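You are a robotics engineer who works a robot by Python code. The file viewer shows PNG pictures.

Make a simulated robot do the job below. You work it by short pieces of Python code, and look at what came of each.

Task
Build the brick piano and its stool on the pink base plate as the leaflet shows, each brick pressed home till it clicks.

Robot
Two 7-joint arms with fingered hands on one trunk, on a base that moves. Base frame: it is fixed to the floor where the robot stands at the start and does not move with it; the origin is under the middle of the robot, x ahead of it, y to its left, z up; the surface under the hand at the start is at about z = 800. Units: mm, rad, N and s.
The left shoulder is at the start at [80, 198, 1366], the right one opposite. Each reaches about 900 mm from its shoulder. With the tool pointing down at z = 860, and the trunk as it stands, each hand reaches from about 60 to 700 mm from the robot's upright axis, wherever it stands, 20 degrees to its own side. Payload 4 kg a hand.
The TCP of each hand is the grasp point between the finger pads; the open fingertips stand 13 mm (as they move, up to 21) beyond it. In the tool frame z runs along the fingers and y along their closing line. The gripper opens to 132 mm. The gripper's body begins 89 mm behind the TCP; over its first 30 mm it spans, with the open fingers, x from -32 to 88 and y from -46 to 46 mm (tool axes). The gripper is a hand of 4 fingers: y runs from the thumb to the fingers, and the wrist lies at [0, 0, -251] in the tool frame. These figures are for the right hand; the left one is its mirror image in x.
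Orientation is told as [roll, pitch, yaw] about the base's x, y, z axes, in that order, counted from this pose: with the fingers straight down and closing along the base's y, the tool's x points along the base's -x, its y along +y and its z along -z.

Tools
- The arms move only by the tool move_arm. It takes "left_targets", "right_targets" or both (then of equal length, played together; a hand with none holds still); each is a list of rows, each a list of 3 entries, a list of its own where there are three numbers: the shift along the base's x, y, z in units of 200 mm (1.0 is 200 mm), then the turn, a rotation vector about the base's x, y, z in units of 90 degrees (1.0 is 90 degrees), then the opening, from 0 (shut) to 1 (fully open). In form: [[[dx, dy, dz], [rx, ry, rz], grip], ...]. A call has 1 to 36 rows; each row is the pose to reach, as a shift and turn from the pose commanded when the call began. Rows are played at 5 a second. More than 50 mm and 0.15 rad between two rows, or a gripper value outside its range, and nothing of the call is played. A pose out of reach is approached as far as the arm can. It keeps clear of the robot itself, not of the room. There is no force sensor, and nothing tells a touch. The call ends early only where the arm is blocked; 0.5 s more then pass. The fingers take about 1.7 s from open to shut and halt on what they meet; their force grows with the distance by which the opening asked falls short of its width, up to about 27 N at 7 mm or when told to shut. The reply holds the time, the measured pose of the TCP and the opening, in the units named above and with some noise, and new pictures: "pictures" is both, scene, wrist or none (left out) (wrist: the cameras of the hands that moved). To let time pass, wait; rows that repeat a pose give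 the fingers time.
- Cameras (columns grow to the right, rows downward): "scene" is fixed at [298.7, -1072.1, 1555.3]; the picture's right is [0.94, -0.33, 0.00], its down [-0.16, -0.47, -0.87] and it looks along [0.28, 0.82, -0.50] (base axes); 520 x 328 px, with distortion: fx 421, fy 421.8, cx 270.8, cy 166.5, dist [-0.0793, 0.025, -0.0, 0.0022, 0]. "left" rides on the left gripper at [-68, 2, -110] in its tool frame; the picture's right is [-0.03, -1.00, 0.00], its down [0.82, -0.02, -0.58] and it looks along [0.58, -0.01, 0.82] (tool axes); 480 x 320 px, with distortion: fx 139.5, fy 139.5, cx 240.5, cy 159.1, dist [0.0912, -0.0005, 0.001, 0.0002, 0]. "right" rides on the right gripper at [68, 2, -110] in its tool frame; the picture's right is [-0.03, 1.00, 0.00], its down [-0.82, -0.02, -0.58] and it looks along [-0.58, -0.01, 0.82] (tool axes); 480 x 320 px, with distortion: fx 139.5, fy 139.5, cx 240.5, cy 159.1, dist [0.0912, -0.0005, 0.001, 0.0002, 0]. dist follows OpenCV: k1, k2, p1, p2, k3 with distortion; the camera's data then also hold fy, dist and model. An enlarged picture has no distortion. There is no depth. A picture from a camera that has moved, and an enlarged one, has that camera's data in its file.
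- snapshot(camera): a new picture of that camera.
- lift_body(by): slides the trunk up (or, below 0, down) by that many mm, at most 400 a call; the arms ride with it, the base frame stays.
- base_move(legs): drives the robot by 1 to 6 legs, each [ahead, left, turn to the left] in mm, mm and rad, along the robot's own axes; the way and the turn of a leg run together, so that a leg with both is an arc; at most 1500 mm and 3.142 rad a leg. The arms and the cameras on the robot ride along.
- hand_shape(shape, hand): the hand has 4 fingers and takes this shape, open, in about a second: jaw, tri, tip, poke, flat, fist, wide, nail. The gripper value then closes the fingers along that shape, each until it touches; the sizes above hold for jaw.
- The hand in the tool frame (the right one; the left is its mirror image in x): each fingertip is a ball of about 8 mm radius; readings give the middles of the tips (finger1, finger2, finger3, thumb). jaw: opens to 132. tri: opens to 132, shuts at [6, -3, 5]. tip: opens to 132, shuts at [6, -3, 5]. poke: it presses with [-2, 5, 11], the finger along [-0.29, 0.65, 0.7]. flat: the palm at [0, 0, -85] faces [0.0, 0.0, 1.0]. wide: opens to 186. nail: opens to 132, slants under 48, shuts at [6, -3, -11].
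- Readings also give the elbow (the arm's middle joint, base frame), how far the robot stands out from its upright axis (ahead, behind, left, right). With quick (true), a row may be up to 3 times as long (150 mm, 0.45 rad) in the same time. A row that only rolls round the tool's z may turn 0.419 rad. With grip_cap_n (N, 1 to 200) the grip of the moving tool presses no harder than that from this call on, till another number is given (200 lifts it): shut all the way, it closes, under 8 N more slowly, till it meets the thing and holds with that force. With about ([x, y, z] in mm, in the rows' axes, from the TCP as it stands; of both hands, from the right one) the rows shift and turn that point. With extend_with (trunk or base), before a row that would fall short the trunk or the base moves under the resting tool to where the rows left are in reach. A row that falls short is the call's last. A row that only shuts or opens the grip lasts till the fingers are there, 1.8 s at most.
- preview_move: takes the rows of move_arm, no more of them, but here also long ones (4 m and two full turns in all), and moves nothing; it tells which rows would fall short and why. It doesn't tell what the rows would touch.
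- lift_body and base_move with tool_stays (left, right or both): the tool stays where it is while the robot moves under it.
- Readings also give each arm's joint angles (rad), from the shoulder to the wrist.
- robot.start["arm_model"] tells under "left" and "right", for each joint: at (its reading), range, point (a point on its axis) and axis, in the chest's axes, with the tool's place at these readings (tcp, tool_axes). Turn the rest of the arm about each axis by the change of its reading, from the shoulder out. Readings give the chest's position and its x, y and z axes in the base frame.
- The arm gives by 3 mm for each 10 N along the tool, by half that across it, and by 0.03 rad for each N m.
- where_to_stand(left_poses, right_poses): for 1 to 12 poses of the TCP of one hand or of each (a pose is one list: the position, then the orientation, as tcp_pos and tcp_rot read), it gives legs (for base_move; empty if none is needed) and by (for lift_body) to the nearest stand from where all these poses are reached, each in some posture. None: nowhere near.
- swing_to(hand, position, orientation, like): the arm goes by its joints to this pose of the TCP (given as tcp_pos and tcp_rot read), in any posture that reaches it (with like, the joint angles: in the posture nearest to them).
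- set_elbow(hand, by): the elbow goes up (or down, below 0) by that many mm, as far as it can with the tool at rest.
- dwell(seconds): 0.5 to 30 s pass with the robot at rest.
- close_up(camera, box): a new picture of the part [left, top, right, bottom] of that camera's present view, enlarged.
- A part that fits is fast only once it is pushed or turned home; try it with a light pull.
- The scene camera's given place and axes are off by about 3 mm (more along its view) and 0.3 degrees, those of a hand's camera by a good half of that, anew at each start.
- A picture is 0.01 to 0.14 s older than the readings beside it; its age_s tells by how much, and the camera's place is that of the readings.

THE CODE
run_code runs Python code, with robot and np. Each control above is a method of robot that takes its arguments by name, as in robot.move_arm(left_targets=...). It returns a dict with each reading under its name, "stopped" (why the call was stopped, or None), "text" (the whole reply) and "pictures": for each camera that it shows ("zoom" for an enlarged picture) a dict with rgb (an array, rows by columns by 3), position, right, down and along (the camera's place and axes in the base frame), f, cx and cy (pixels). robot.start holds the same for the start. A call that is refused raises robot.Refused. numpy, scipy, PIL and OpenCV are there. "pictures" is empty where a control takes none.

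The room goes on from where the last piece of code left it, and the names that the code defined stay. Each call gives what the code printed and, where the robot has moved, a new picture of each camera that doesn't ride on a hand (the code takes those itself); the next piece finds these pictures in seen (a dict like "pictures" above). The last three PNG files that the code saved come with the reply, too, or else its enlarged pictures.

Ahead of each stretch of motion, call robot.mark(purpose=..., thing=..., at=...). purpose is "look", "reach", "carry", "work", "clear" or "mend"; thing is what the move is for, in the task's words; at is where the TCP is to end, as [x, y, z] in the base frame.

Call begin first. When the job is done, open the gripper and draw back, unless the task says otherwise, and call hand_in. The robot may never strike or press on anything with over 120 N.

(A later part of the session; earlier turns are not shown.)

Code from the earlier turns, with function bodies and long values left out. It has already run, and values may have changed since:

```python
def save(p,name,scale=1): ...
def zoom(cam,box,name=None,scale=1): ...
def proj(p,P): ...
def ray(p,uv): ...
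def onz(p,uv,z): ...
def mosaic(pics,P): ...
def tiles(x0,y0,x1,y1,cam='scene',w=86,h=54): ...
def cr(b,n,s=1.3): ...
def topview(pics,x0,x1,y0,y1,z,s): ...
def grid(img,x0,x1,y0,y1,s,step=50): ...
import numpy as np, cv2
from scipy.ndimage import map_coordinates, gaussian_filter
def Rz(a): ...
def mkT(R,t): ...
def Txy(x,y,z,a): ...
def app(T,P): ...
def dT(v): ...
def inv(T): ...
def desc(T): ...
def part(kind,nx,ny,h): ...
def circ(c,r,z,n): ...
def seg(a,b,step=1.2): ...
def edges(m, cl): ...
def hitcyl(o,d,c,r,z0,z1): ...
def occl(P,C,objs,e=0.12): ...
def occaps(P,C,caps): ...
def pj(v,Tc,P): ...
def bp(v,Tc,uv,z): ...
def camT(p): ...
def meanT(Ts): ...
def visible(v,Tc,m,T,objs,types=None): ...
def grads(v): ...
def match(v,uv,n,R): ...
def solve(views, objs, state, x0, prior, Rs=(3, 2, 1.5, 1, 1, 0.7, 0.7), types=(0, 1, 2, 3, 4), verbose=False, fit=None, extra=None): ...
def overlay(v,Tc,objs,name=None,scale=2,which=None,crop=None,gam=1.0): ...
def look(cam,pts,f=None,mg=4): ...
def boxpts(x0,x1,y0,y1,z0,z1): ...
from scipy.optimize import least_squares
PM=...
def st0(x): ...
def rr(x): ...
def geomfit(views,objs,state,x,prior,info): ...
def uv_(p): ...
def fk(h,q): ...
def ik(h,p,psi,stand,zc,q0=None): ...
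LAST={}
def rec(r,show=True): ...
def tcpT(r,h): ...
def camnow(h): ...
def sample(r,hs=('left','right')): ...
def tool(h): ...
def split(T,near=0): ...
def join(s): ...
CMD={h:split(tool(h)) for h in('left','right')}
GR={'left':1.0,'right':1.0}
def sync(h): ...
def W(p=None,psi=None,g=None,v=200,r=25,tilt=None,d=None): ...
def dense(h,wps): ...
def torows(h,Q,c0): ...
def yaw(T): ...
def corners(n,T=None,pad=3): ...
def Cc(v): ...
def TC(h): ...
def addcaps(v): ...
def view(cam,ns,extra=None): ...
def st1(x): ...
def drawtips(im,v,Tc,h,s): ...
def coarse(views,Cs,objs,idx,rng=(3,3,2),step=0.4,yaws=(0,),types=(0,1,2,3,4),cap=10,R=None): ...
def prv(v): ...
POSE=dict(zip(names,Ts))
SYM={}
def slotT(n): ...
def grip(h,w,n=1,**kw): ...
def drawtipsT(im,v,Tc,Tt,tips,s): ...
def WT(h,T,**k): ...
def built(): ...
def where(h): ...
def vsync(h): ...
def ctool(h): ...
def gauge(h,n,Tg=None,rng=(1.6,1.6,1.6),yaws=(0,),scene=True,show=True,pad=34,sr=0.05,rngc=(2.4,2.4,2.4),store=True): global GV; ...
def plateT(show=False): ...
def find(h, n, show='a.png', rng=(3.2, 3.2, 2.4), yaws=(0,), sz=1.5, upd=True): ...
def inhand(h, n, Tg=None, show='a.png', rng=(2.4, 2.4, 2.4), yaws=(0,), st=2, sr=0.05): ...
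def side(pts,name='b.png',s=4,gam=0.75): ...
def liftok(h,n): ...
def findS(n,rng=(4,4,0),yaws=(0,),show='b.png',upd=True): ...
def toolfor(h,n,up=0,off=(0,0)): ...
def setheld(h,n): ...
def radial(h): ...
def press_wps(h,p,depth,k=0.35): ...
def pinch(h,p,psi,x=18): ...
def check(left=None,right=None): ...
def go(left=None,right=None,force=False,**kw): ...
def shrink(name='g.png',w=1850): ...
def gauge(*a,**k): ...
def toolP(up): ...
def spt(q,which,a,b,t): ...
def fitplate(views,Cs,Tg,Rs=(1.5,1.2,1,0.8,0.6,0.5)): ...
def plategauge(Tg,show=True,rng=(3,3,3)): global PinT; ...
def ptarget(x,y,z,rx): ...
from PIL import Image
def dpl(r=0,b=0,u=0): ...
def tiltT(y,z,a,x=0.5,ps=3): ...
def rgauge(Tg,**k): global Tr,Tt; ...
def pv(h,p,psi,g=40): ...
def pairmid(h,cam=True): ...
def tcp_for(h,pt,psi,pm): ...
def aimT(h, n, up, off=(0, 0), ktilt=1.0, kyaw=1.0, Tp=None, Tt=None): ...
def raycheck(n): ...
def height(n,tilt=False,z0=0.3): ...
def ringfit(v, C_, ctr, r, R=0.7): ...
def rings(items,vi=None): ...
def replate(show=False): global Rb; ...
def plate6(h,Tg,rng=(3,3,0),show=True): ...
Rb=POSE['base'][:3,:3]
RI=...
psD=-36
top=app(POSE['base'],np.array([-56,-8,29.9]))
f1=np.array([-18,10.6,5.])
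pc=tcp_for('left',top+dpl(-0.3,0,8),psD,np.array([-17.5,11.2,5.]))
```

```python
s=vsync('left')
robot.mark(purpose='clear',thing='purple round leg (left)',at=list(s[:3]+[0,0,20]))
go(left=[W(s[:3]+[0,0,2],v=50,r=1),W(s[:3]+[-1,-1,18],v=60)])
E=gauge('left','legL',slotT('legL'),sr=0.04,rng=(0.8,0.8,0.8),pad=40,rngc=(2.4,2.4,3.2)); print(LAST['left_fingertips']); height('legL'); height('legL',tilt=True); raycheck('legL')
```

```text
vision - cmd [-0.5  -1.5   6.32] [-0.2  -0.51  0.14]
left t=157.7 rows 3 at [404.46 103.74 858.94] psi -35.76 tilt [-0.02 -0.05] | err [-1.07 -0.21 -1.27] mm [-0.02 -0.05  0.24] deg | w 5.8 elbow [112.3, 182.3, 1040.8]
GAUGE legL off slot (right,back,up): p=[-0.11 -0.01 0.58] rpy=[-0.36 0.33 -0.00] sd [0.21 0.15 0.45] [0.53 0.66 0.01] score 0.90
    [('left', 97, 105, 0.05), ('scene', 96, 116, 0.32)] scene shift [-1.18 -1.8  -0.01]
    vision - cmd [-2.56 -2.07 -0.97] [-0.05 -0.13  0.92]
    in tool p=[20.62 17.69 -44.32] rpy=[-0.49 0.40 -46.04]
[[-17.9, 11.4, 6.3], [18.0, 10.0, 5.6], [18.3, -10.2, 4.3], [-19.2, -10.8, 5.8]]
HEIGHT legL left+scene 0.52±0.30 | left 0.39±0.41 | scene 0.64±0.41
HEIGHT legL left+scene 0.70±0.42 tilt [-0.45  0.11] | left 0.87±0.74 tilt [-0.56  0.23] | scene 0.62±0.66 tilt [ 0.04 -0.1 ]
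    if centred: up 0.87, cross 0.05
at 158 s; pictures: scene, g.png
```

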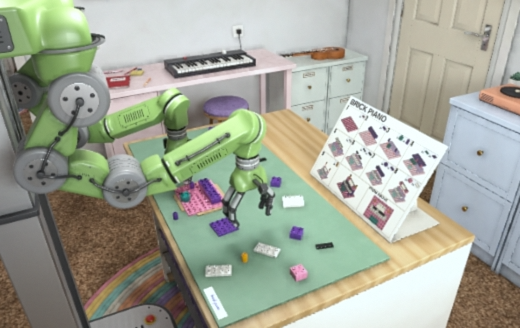

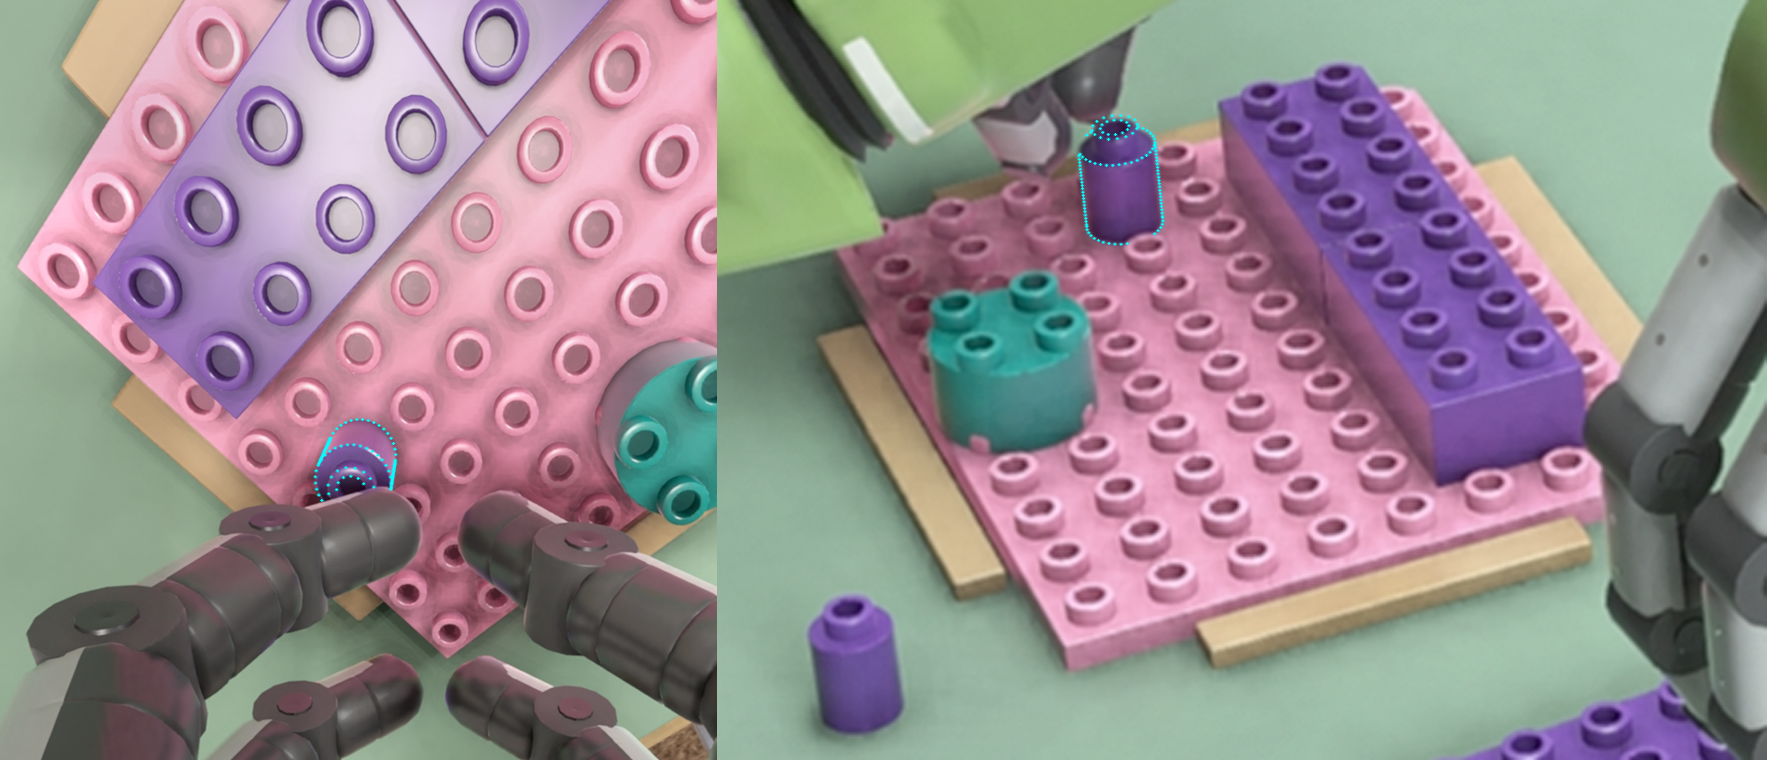

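```python
replate()
Tp,Tt=plate6('left',POSE['base'].copy(),rng=(1.2,1.2,0),show=False)
def tmatch(v,C_,p_ref,p_new,r=3.9,rng=1.2):
    # lateral shift (plate frame, mm) of the stud top at p_new against the look of the stud top at p_ref
    g=gaussian_filter(v['rgb'].astype(np.float32).mean(2),0.7); a=np.arange(-r,r+.01,0.2); X,Y=np.meshgrid(a,a); m=X**2+Y**2<r*r; P=np.c_[X[m],Y[m],0*X[m]]
    def smp(p):
        uv=pj(v,C_,app(POSE['base'],P+p)); s=map_coordinates(g,[uv[:,1],uv[:,0]],order=1); s=s-s.mean(); return s/np.linalg.norm(s)
    s0=smp(np.array(p_ref,float)); best=min((np.sum((smp(np.array(p_new)+[dx,dy,0])-s0)**2),dx,dy) for dx in np.arange(-rng,rng+.01,0.3) for dy in np.arange(-rng,rng+.01,0.3))
    o=least_squares(lambda x:smp(np.array(p_new)+[x[0],x[1],0])-s0,np.array(best[1:])+1e-3,diff_step=None,x_scale=0.1,jac='3-point')
    ry=Rb.T@(C_[:3,3]-app(POSE['base'],np.array(p_new,float))); ry/=ry[2]
    return o.x,1-o.cost,-(o.x@ry[:2])/(ry[:2]@ry[:2]),np.cross(o.x,ry[:2])/np.linalg.norm(ry[:2])
def sview(pts,n=3):
    vs=[look('scene',pts) for _ in range(n)]; v=addcaps(vs[0]); v['rgb']=np.mean([q['rgb'] for q in vs],0).astype(np.uint8); return v
v=sview(corners('base',pad=10)); C_=Cc(v)
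for ref in [(-56,24,29.9),(-40,24,29.9),(-56,40,29.9)]:
    for new in [(-56,-8,29.9),(-24,24,29.9),(8,24,29.9)]:
        o=tmatch(v,C_,ref,new); print(ref,new,np.round(o[0],2),'ncc %.2f up %.2f cross %.2f'%o[1:])
for new in [(-8,-40,29.9),(8,-40,29.9),(8,-56,29.9),(-8,-56,29.9)]:
    o=tmatch(v,C_,(8,24,29.9),new); print(new,np.round(o[0],2),'ncc %.2f up %.2f cross %.2f'%o[1:])
Image.fromarray(v['rgb']).resize((v['rgb'].shape[1]*3,v['rgb'].shape[0]*3),Image.LANCZOS).save('a.png')
```

```text
plate moved [0.6  1.61] deg -0.73 score 0.89 vs home p=[-1.19 1.01 0.00] rpy=[0.00 0.00 -0.01]
scores 0.9 0.86 [0. 0. 0.] [ 0.   -0.45 -0.45]
plate vs home p=[-1.11 1.01 0.08] rpy=[0.01 0.09 0.01] sd [0.08 0.05 0.08]
tool - cmd [ 1.254  1.956  0.179  0.002 -0.    -0.012]
(-56, 24, 29.9) (-56, -8, 29.9) [-0.24 -0.17] ncc 0.90 up 0.12 cross 0.23
(-56, 24, 29.9) (-24, 24, 29.9) [-0.17  0.09] ncc 0.99 up 0.12 cross -0.04
(-56, 24, 29.9) (8, 24, 29.9) [-0.17  0.14] ncc 0.99 up 0.13 cross -0.09
(-40, 24, 29.9) (-56, -8, 29.9) [-0.07 -0.2 ] ncc 0.87 up 0.01 cross 0.21
(-40, 24, 29.9) (-24, 24, 29.9) [-0.03  0.05] ncc 0.99 up 0.03 cross -0.04
(-40, 24, 29.9) (8, 24, 29.9) [-0.05  0.11] ncc 0.99 up 0.05 cross -0.09
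(-56, 40, 29.9) (-56, -8, 29.9) [-0.26 -0.29] ncc 0.89 up 0.11 cross 0.35
(-56, 40, 29.9) (-24, 24, 29.9) [-0.21  0.01] ncc 0.98 up 0.13 cross 0.05
(-56, 40, 29.9) (8, 24, 29.9) [-0.2   0.07] ncc 0.98 up 0.14 cross -0.00
(-8, -40, 29.9) [0.09 0.04] ncc 0.99 up -0.05 cross -0.06
(8, -40, 29.9) [-0.02 -0.09] ncc 0.99 up -0.00 cross 0.09
(8, -56, 29.9) [-0.04  0.02] ncc 0.99 up 0.03 cross -0.02
(-8, -56, 29.9) [-0.19 -0.05] ncc 0.98 up 0.11 cross 0.09
at 158 s; pictures: a.png
```

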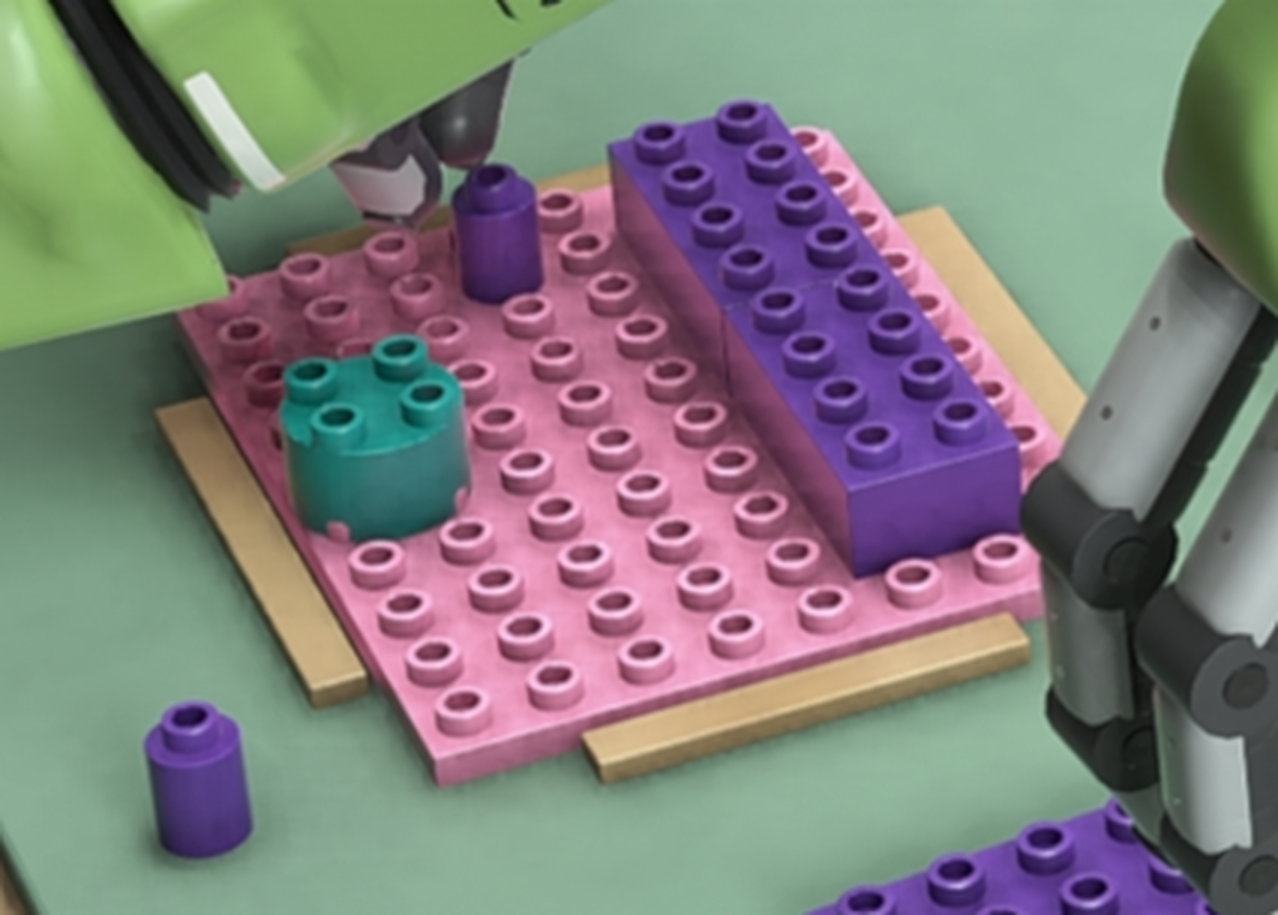

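```python
CMD['left']=split(Tt,CMD['left'][5])
psR=48
hR=pinch('left',POSE['legR'][:3,3]+[0,0,42],psR)
robot.mark(purpose='reach',thing='purple round leg (right)',at=list(hR))
LW=[W([385,50,872],psi=-5,g=20,v=150,r=30,tilt=[0,0]),W(hR+[4,12,14],psi=psR-3,g=34,v=180,r=12),W(hR,psi=psR,g=34,v=80)]
r=go(left=LW)
TL=find('left','legR'); print(LAST['left_fingertips'])
```

```text
left t=160.6 rows 12 at [345.14 -48.31 851.78] psi 47.83 tilt [-0.26  0.05] | err [0.02 0.05 1.79] mm [-0.26  0.05 -0.17] deg | w 34.2 elbow [147.6, 163.7, 989.3]
 view 0 obj 0 n 131 / 131 med 0.39 px (0.07 mm)
found legR p=[356.99 -35.42 805.71] rpy=[0.00 0.00 0.01] vs map [-0.18 -0.44 -2.28] cmd-rep [-0.02 -0.05 -1.79] sd [0.22 0.26 0.87 0.  ] score 0.90
[[-18.2, 24.6, 4.6], [17.8, 25.1, 5.3], [17.9, -25.3, 5.1], [-19.2, -25.1, 5.4]]
at 161 s; pictures: scene, a.png
```

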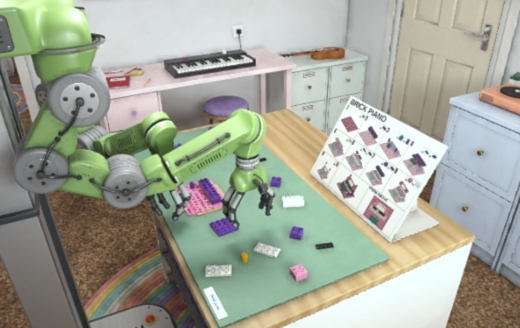

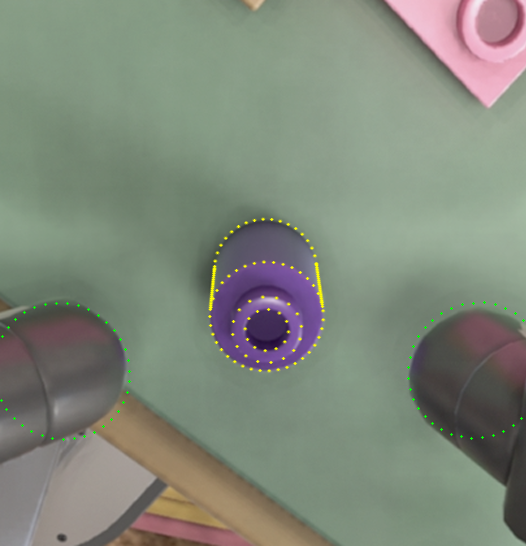

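```python
pg=tcp_for('left',np.r_[TL[:2,3],806.2+13.6],psR,np.array([-18.3,-0.25,5.0])); print(pg)
robot.mark(purpose='reach',thing='purple round leg (right)',at=list(pg))
go(left=[W(pg+[0,0,10],psi=psR,tilt=[0,0],g=27,v=80,r=3),W(pg,g=26,v=60)])
POSE['legR']=TL
TL=find('left','legR',rng=(1.6,1.6,2.4)); pm=pairmid('left'); print(LAST['left_fingertips'])
print('leg in tool',app(inv(ctool('left')),TL[:3,3]),'pair',pm)
```

```text
[344.55453345 -48.85243324 824.8       ]
left t=161.7 rows 3 at [344.24 -47.61 826.35] psi 47.76 tilt [0.18 0.02] | err [-0.31  1.24  1.55] mm [ 0.18  0.02 -0.24] deg | w 23.4 elbow [143.2, 163.4, 977.8]
 view 0 obj 0 n 130 / 131 med 0.59 px (0.09 mm)
found legR p=[357.42 -36.28 805.50] rpy=[0.00 0.00 0.01] vs map [ 0.43 -0.86 -0.21] cmd-rep [ 0.31 -1.24 -1.55] sd [0.2  0.24 0.68 0.  ] score 0.85
[[-18.1, 20.3, 5.0], [18.2, 20.5, 4.7], [18.4, -19.4, 4.4], [-19.6, -19.6, 5.0]]
leg in tool [-17.92806705  -1.13246881  19.32122116] pair [-18.85   0.35   5.  ]
at 162 s; pictures: scene, a.png
```

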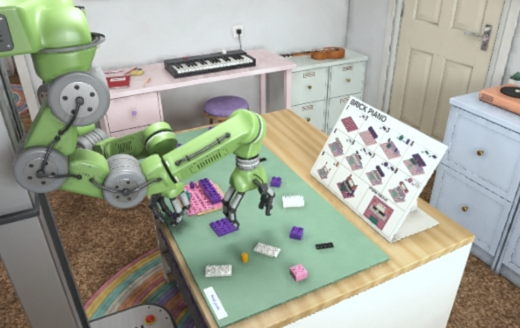

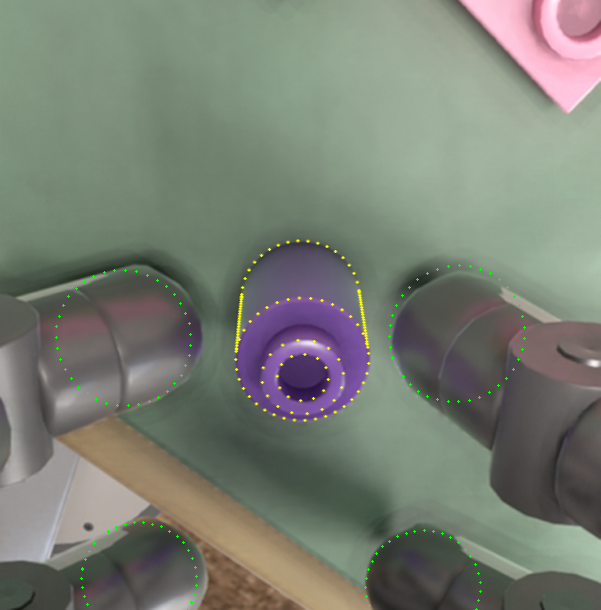

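```python
dy_=ctool('left')[:3,1]*(-0.7)+[0,0,-0.3]
go(left=[W(d=dy_,v=20)]) if False else None
r=rec(robot.move_arm(left_targets=[[list(dy_/200),[0,0,0],22/132],[list(dy_/200),[0,0,0],0]],grip_cap_n=8)); CMD['left'][:3]+=dy_; GR['left']=0.0
print(r['left_fingertips'],r['left_width'])
T=inhand('left','legR',TL,rng=(1.6,1.6,1.6),sr=0.1)
```

```text
[[-17.8, 13.1, 5.9], [18.3, 6.4, 5.5], [18.3, -6.8, 5.9], [-18.9, -9.8, 5.9]] 0.7
 view 0 obj 0 n 64 / 64 med 0.37 px (0.06 mm)
held legR in tool p=[17.69 1.27 -19.01] rpy=[-0.26 0.45 -47.87] sd [0.36 0.34 0.99] [0.7  0.74 0.01] score 0.90
at 163 s; pictures: scene, a.png
```

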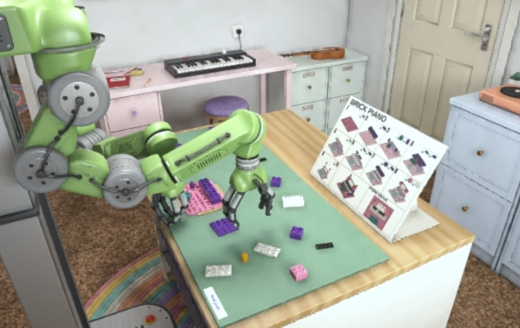

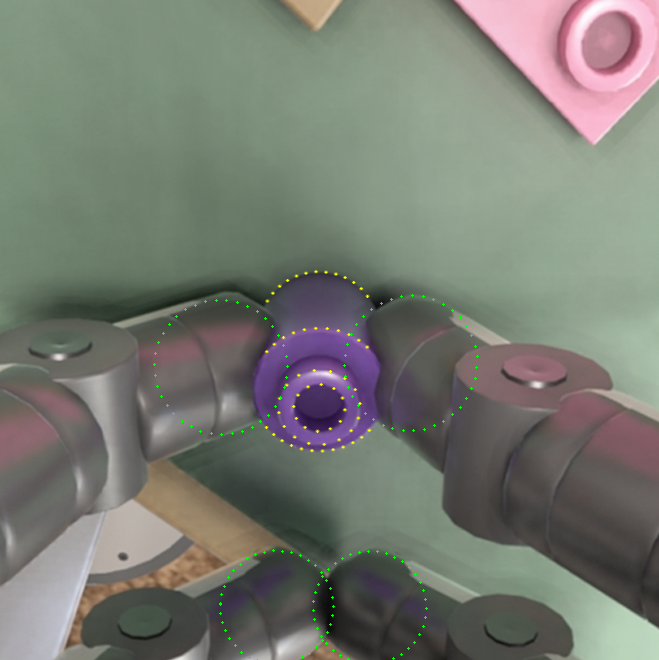

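```python
sync('left'); psP=58; SYM['legR']=0
tg=pinch('left',slotT('legR')[:3,3]+[0,0,18.5+9],psP)
robot.mark(purpose='carry',thing='purple round leg (right)',at=list(tg))
LW=[W(CMD['left'][:3]+[4,2,22],v=90,r=12,tilt=[0,0]),W(tg+[-14,-6,7],psi=psP,v=130,r=8),W(tg,v=60)]
r=go(left=LW)
if not r['stopped']:
    E=gauge('left','legR',sr=0.05,rng=(2,2,2),pad=30,rngc=(2.8,2.8,2.8)); print(LAST['left_fingertips'])
```

```text
left t=164.9 rows 6 at [437.75 -19.3  842.5 ] psi 58.11 tilt [-0.32 -0.05] | err [-0.04  0.67  0.61] mm [-0.32 -0.05  0.11] deg | w 0.0 elbow [191.8, 139.5, 990.3]
GAUGE legR off slot (right,back,up): p=[-0.40 -1.59 8.99] rpy=[-0.88 -0.31 92.10] sd [0.38 0.34 0.92] [0.74 0.85 0.01] score 0.89
    [('left', 55, 57, 0.05), ('scene', 4, 12, 0.47)] scene shift [-0.03  0.13 -0.  ]
    vision - cmd [-0.15 -0.    0.72] [-0.38 -0.09  0.11]
    in tool p=[17.46 1.41 -19.14] rpy=[-0.49 -0.28 -47.86]
[[-18.8, 11.7, 5.6], [18.6, 4.2, 4.9], [18.4, -5.3, 3.7], [-18.9, -7.8, 5.8]]
at 165 s; pictures: scene, g.png
```

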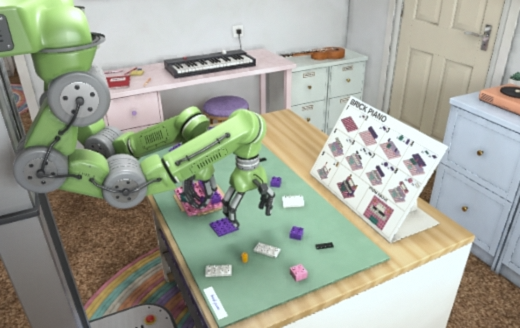

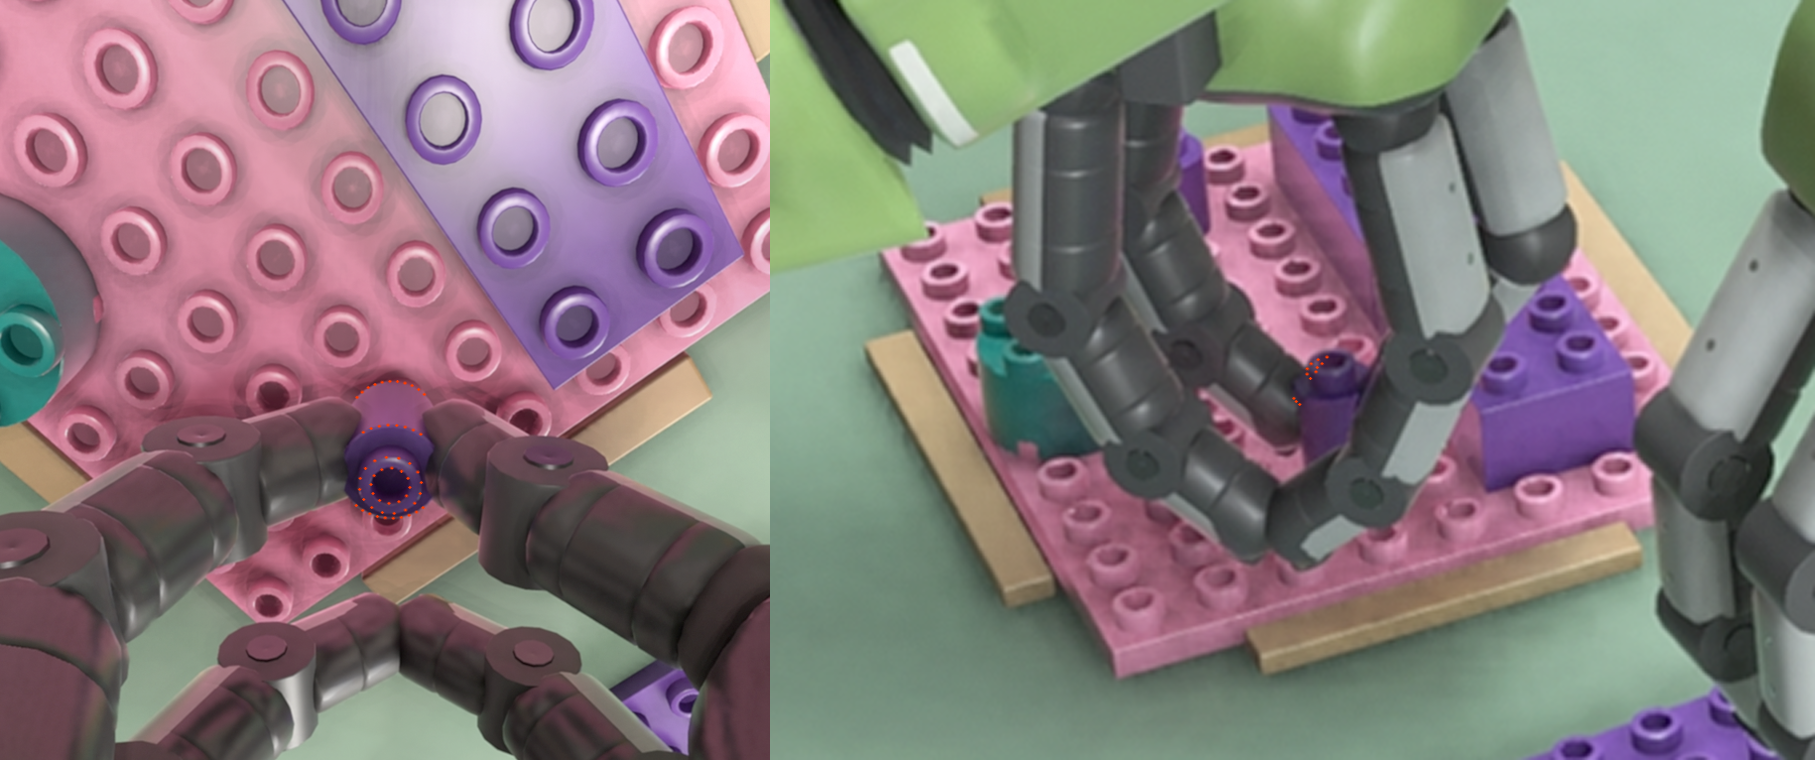

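```python
robot.mark(purpose='work',thing='purple round leg (right)',at=list(aimT('left','legR',0,ktilt=0)[:3,3]))
T1=aimT('left','legR',5.8,ktilt=0.5); T2=aimT('left','legR',2.2,ktilt=0.5)
go(left=[WT('left',T1,v=12,r=0.5),WT('left',T2,v=10)])
E=gauge('left','legR',slotT('legR')@Txy(0,0,3,0),sr=0.03,rng=(1.6,1.6,1.6),pad=30,store=False); print(LAST['left_fingertips']); raycheck('legR')
```

```text
left t=165.8 rows 4 at [441.75 -20.55 836.82] psi 58.13 tilt [0.23 0.27] | err [ 2.4  -0.28  1.08] mm [0.21 0.13 0.02] deg | w 0.0 elbow [191.2, 136.5, 994.1]
GAUGE legR off slot (right,back,up): p=[0.57 1.19 2.72] rpy=[-0.70 0.12 -0.00] sd [0.33 0.41 0.9 ] [0.87 0.68 0.01] score 0.80
    [('left', 55, 56, 0.07), ('scene', 2, 12, 0.41)] scene shift [-0.03  0.11 -0.  ]
    vision - cmd [ 1.41 -0.41  0.24] [ 0.27  0.09 -0.03]
    in tool p=[17.33 1.48 -18.92] rpy=[-0.52 -0.20 -139.93]
[[-18.1, 10.6, 5.4], [18.6, 4.2, 4.9], [18.4, -5.3, 3.7], [-19.2, -8.5, 5.1]]
    if centred: up 2.00, cross 1.28
at 166 s; pictures: scene, g.png
```

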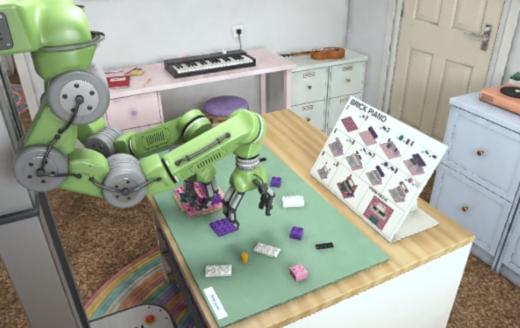

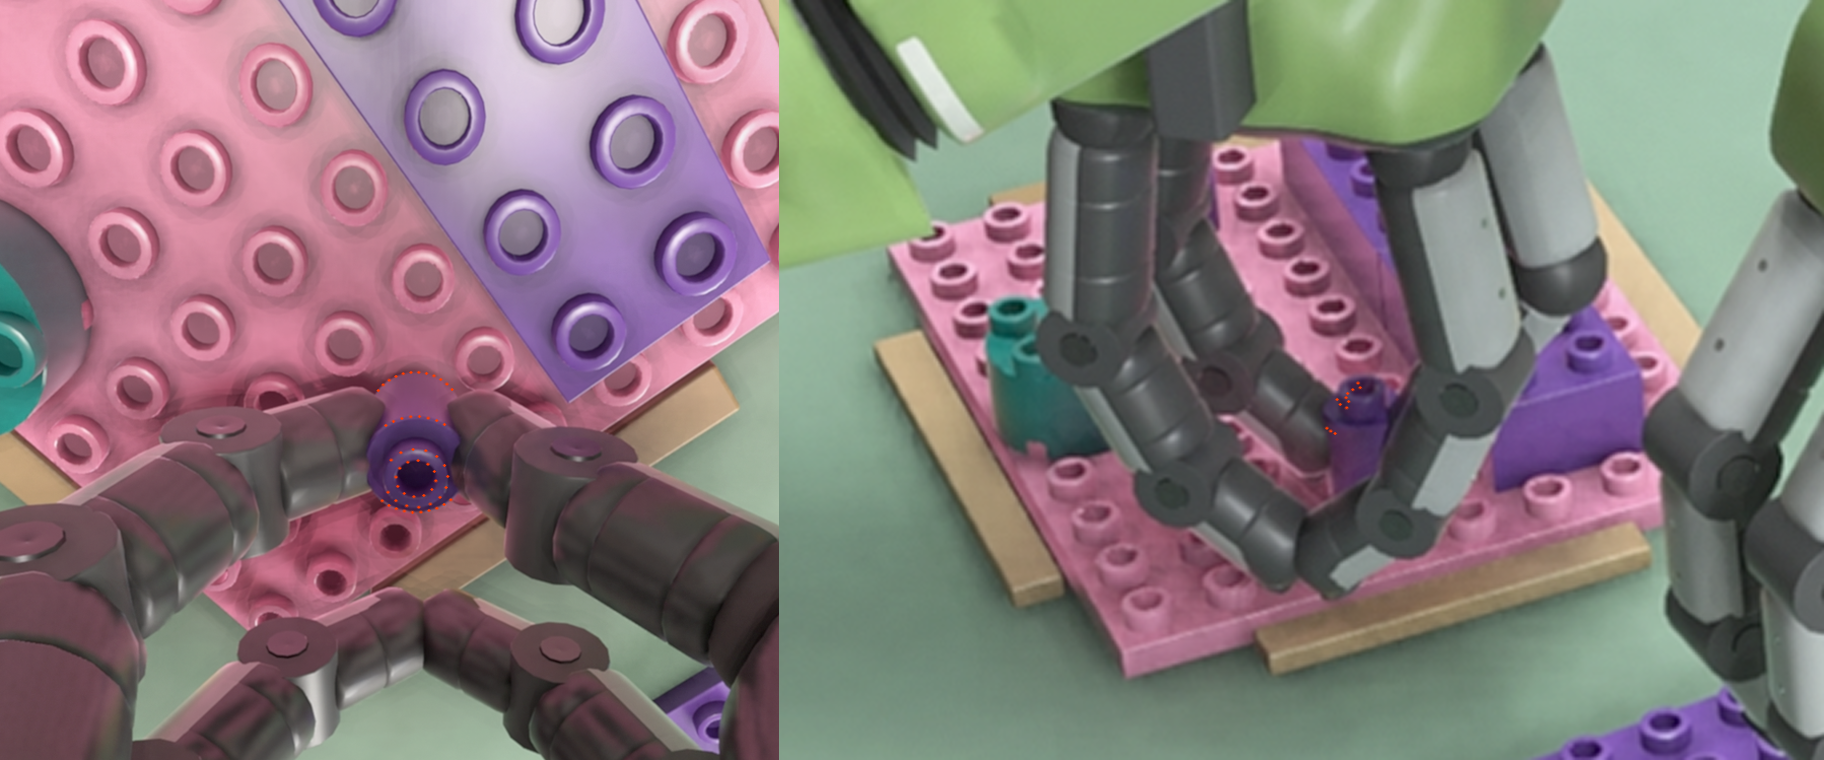

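```python
p0=CMD['left'][:3]+dpl(-0.45,-0.9,0)
go(left=[W(p0+[0,0,-0.3],v=6,r=0.2)]+press_wps('left',p0,6,k=0.2))
E=gauge('left','legR',slotT('legR')@Txy(0,0,2,0),sr=0.03,rng=(1.2,1.2,2),pad=30,store=False); print(LAST['left_fingertips']); raycheck('legR')
```

```text
left t=166.7 rows 3 at [440.   -19.97 834.85] psi 58.03 tilt [ 0.4  -0.23] | err [ 2.62 -0.66  5.12] mm [ 0.38 -0.36 -0.08] deg | w 0.7 elbow [192.7, 139.6, 992.2]
GAUGE legR off slot (right,back,up): p=[0.32 0.61 2.41] rpy=[0.63 -0.51 -0.00] sd [0.44 0.51 0.73] [1.2  1.04 0.01] score 0.64
    [('left', 41, 58, 0.15), ('scene', 7, 15, 0.05)] scene shift [-0.04  0.17 -0.  ]
    vision - cmd [ 2.72 -1.11  4.6 ] [ 0.35 -0.38  0.01]
    in tool p=[17.17 1.50 -17.67] rpy=[0.33 -0.85 -139.96]
[[-18.1, 10.6, 5.4], [18.6, 4.2, 4.9], [18.4, -5.3, 3.7], [-19.3, -8.5, 5.4]]
    if centred: up 2.12, cross 0.67
at 167 s; pictures: scene, g.png
```

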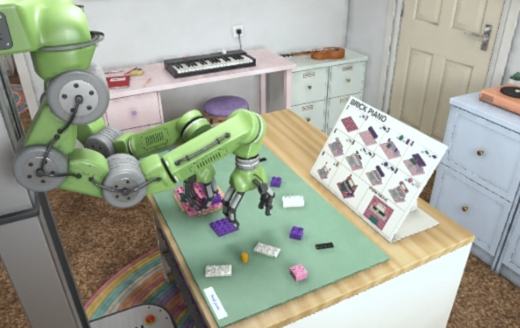

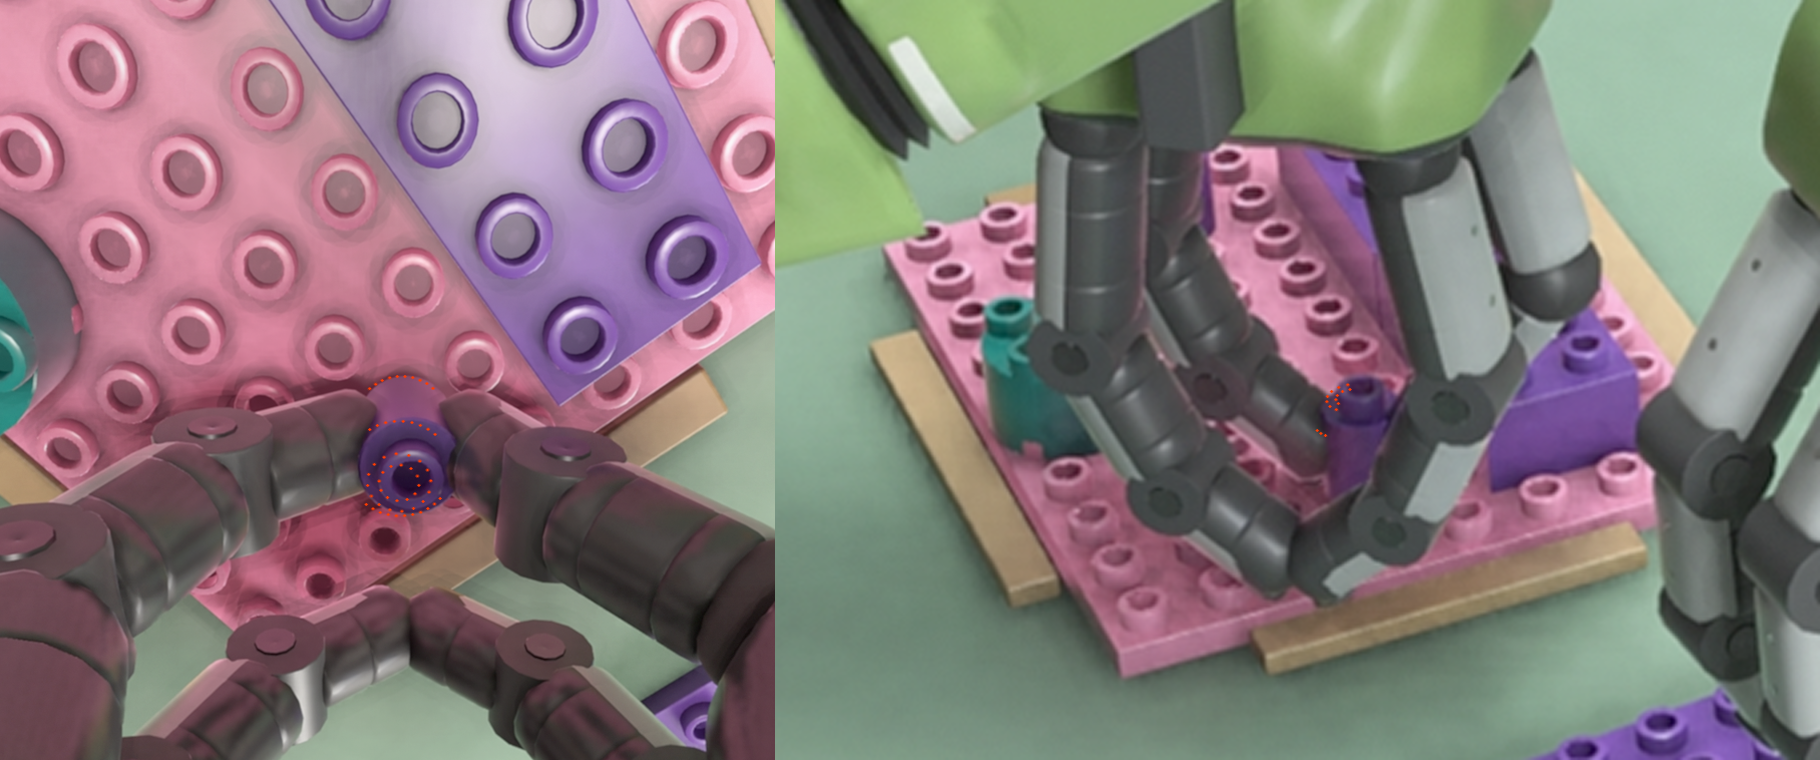

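```python
Tg=slotT('legR')@Txy(0.7,1.4,3,0)
E=gauge('left','legR',Tg,sr=0.06,rng=(1.6,1.6,1.6),pad=22,store=False); raycheck('legR')
vs,Cs,Tl=GV; im=overlay(vs[0],Cs[0],built()+[(PM['legR'],Tl)],None,2,gam=0.7); Image.fromarray(im).save('a.png')
```

```text
GAUGE legR off slot (right,back,up): p=[0.20 2.22 3.51] rpy=[-0.57 0.61 -0.00] sd [0.35 0.47 0.7 ] [1.09 0.84 0.01] score 0.86
    [('left', 58, 60, 0.06), ('scene', 8, 11, 0.3)] scene shift [-0.04  0.16 -0.  ]
    vision - cmd [ 2.75 -1.1   4.62] [ 0.37 -0.29 -0.  ]
    in tool p=[18.29 0.34 -16.59] rpy=[-0.78 0.25 -139.95]
    if centred: up 0.86, cross 1.88
at 167 s; pictures: g.png, a.png
```

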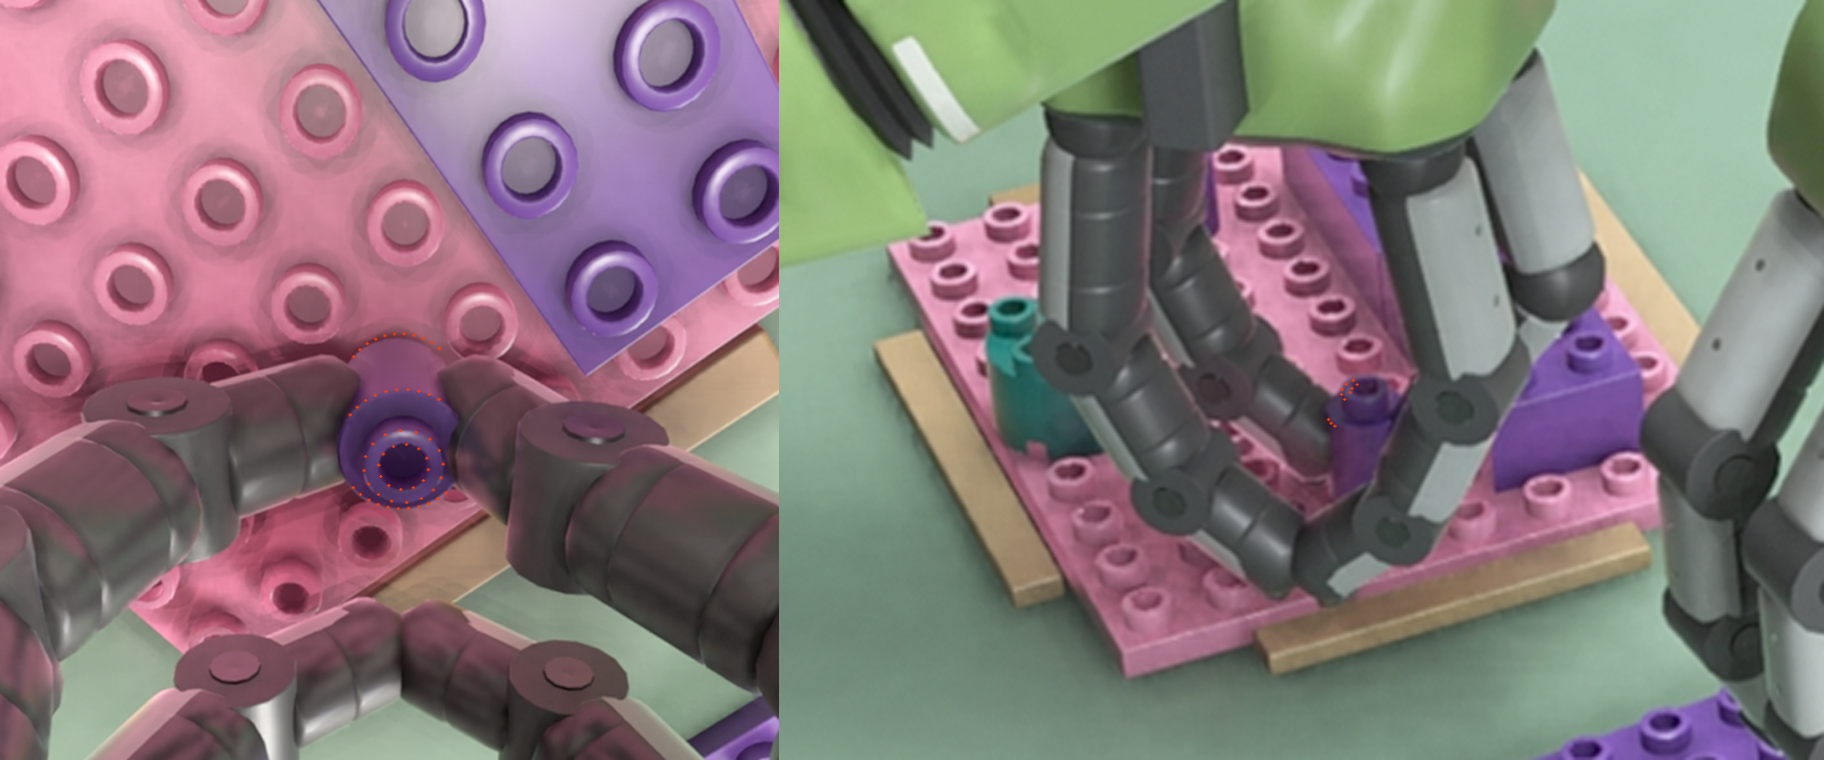

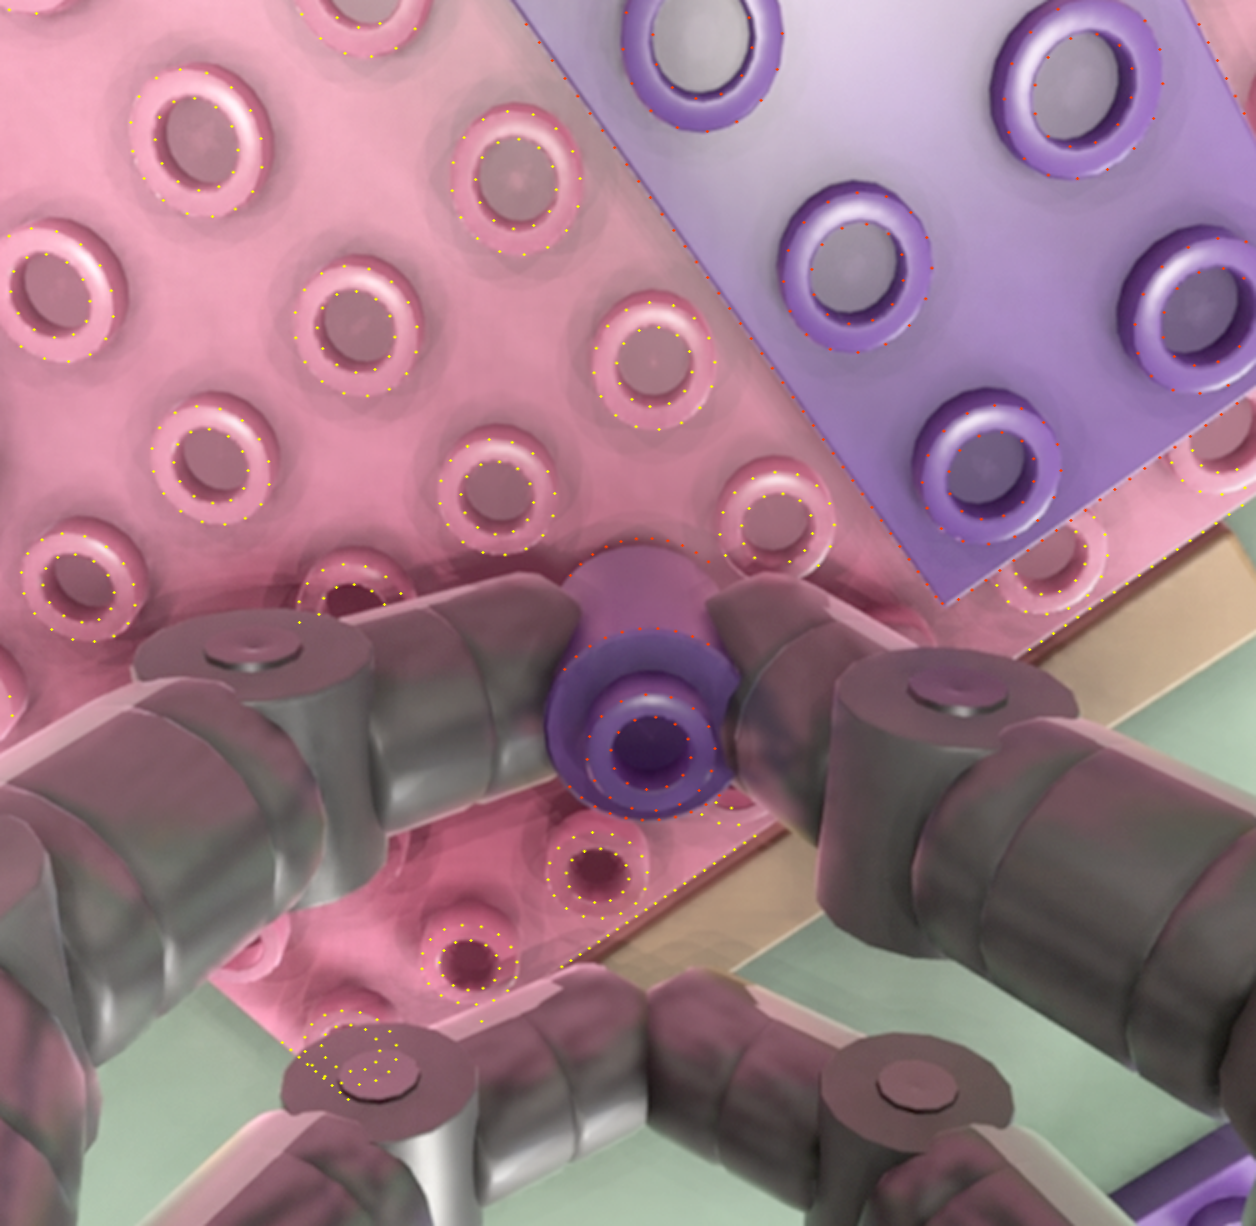

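```python
s=vsync('left')
robot.mark(purpose='mend',thing='purple round leg (right)',at=list(s[:3]+dpl(-0.4,-1.4,2.6)))
go(left=[W(s[:3]+[0,0,1.5],v=20,r=0.5),W(s[:3]+dpl(-0.4,-1.4,2.6),v=8)])
E=gauge('left','legR',slotT('legR')@Txy(0,0.3,5.5,0),sr=0.08,rng=(1.6,1.6,1.6),pad=22,store=True); raycheck('legR'); print(LAST['left_fingertips'])
vs,Cs,Tl=GV; im=overlay(vs[0],Cs[0],built()+[(PM['legR'],Tl)],None,2,gam=0.7); Image.fromarray(im).save('a.png')
```

```text
vision - cmd [ 2.75 -1.1   4.62] [ 0.37 -0.29 -0.  ]
left t=167.4 rows 3 at [440.37 -20.6  835.41] psi 58.04 tilt [0.44 0.26] | err [ 1.68 -0.4  -1.55] mm [ 0.41  0.13 -0.07] deg | w 0.7 elbow [191.5, 137.5, 994.2]
GAUGE legR off slot (right,back,up): p=[-0.33 2.12 4.08] rpy=[-1.00 1.50 -0.01] sd [0.39 0.51 0.59] [1.24 0.96 0.01] score 0.70
    [('left', 55, 60, 0.05), ('scene', 10, 13, 0.23)] scene shift [-0.01  0.12 -0.  ]
    vision - cmd [ 1.88 -0.3  -1.52] [ 0.42  0.09 -0.03]
    in tool p=[18.54 1.10 -17.06] rpy=[-0.84 1.03 -139.93]
    if centred: up 0.53, cross 1.42
[[-18.1, 10.6, 5.4], [18.6, 4.2, 4.9], [18.4, -5.3, 3.7], [-19.3, -8.5, 5.4]]
at 167 s; pictures: scene, g.png, a.png
```

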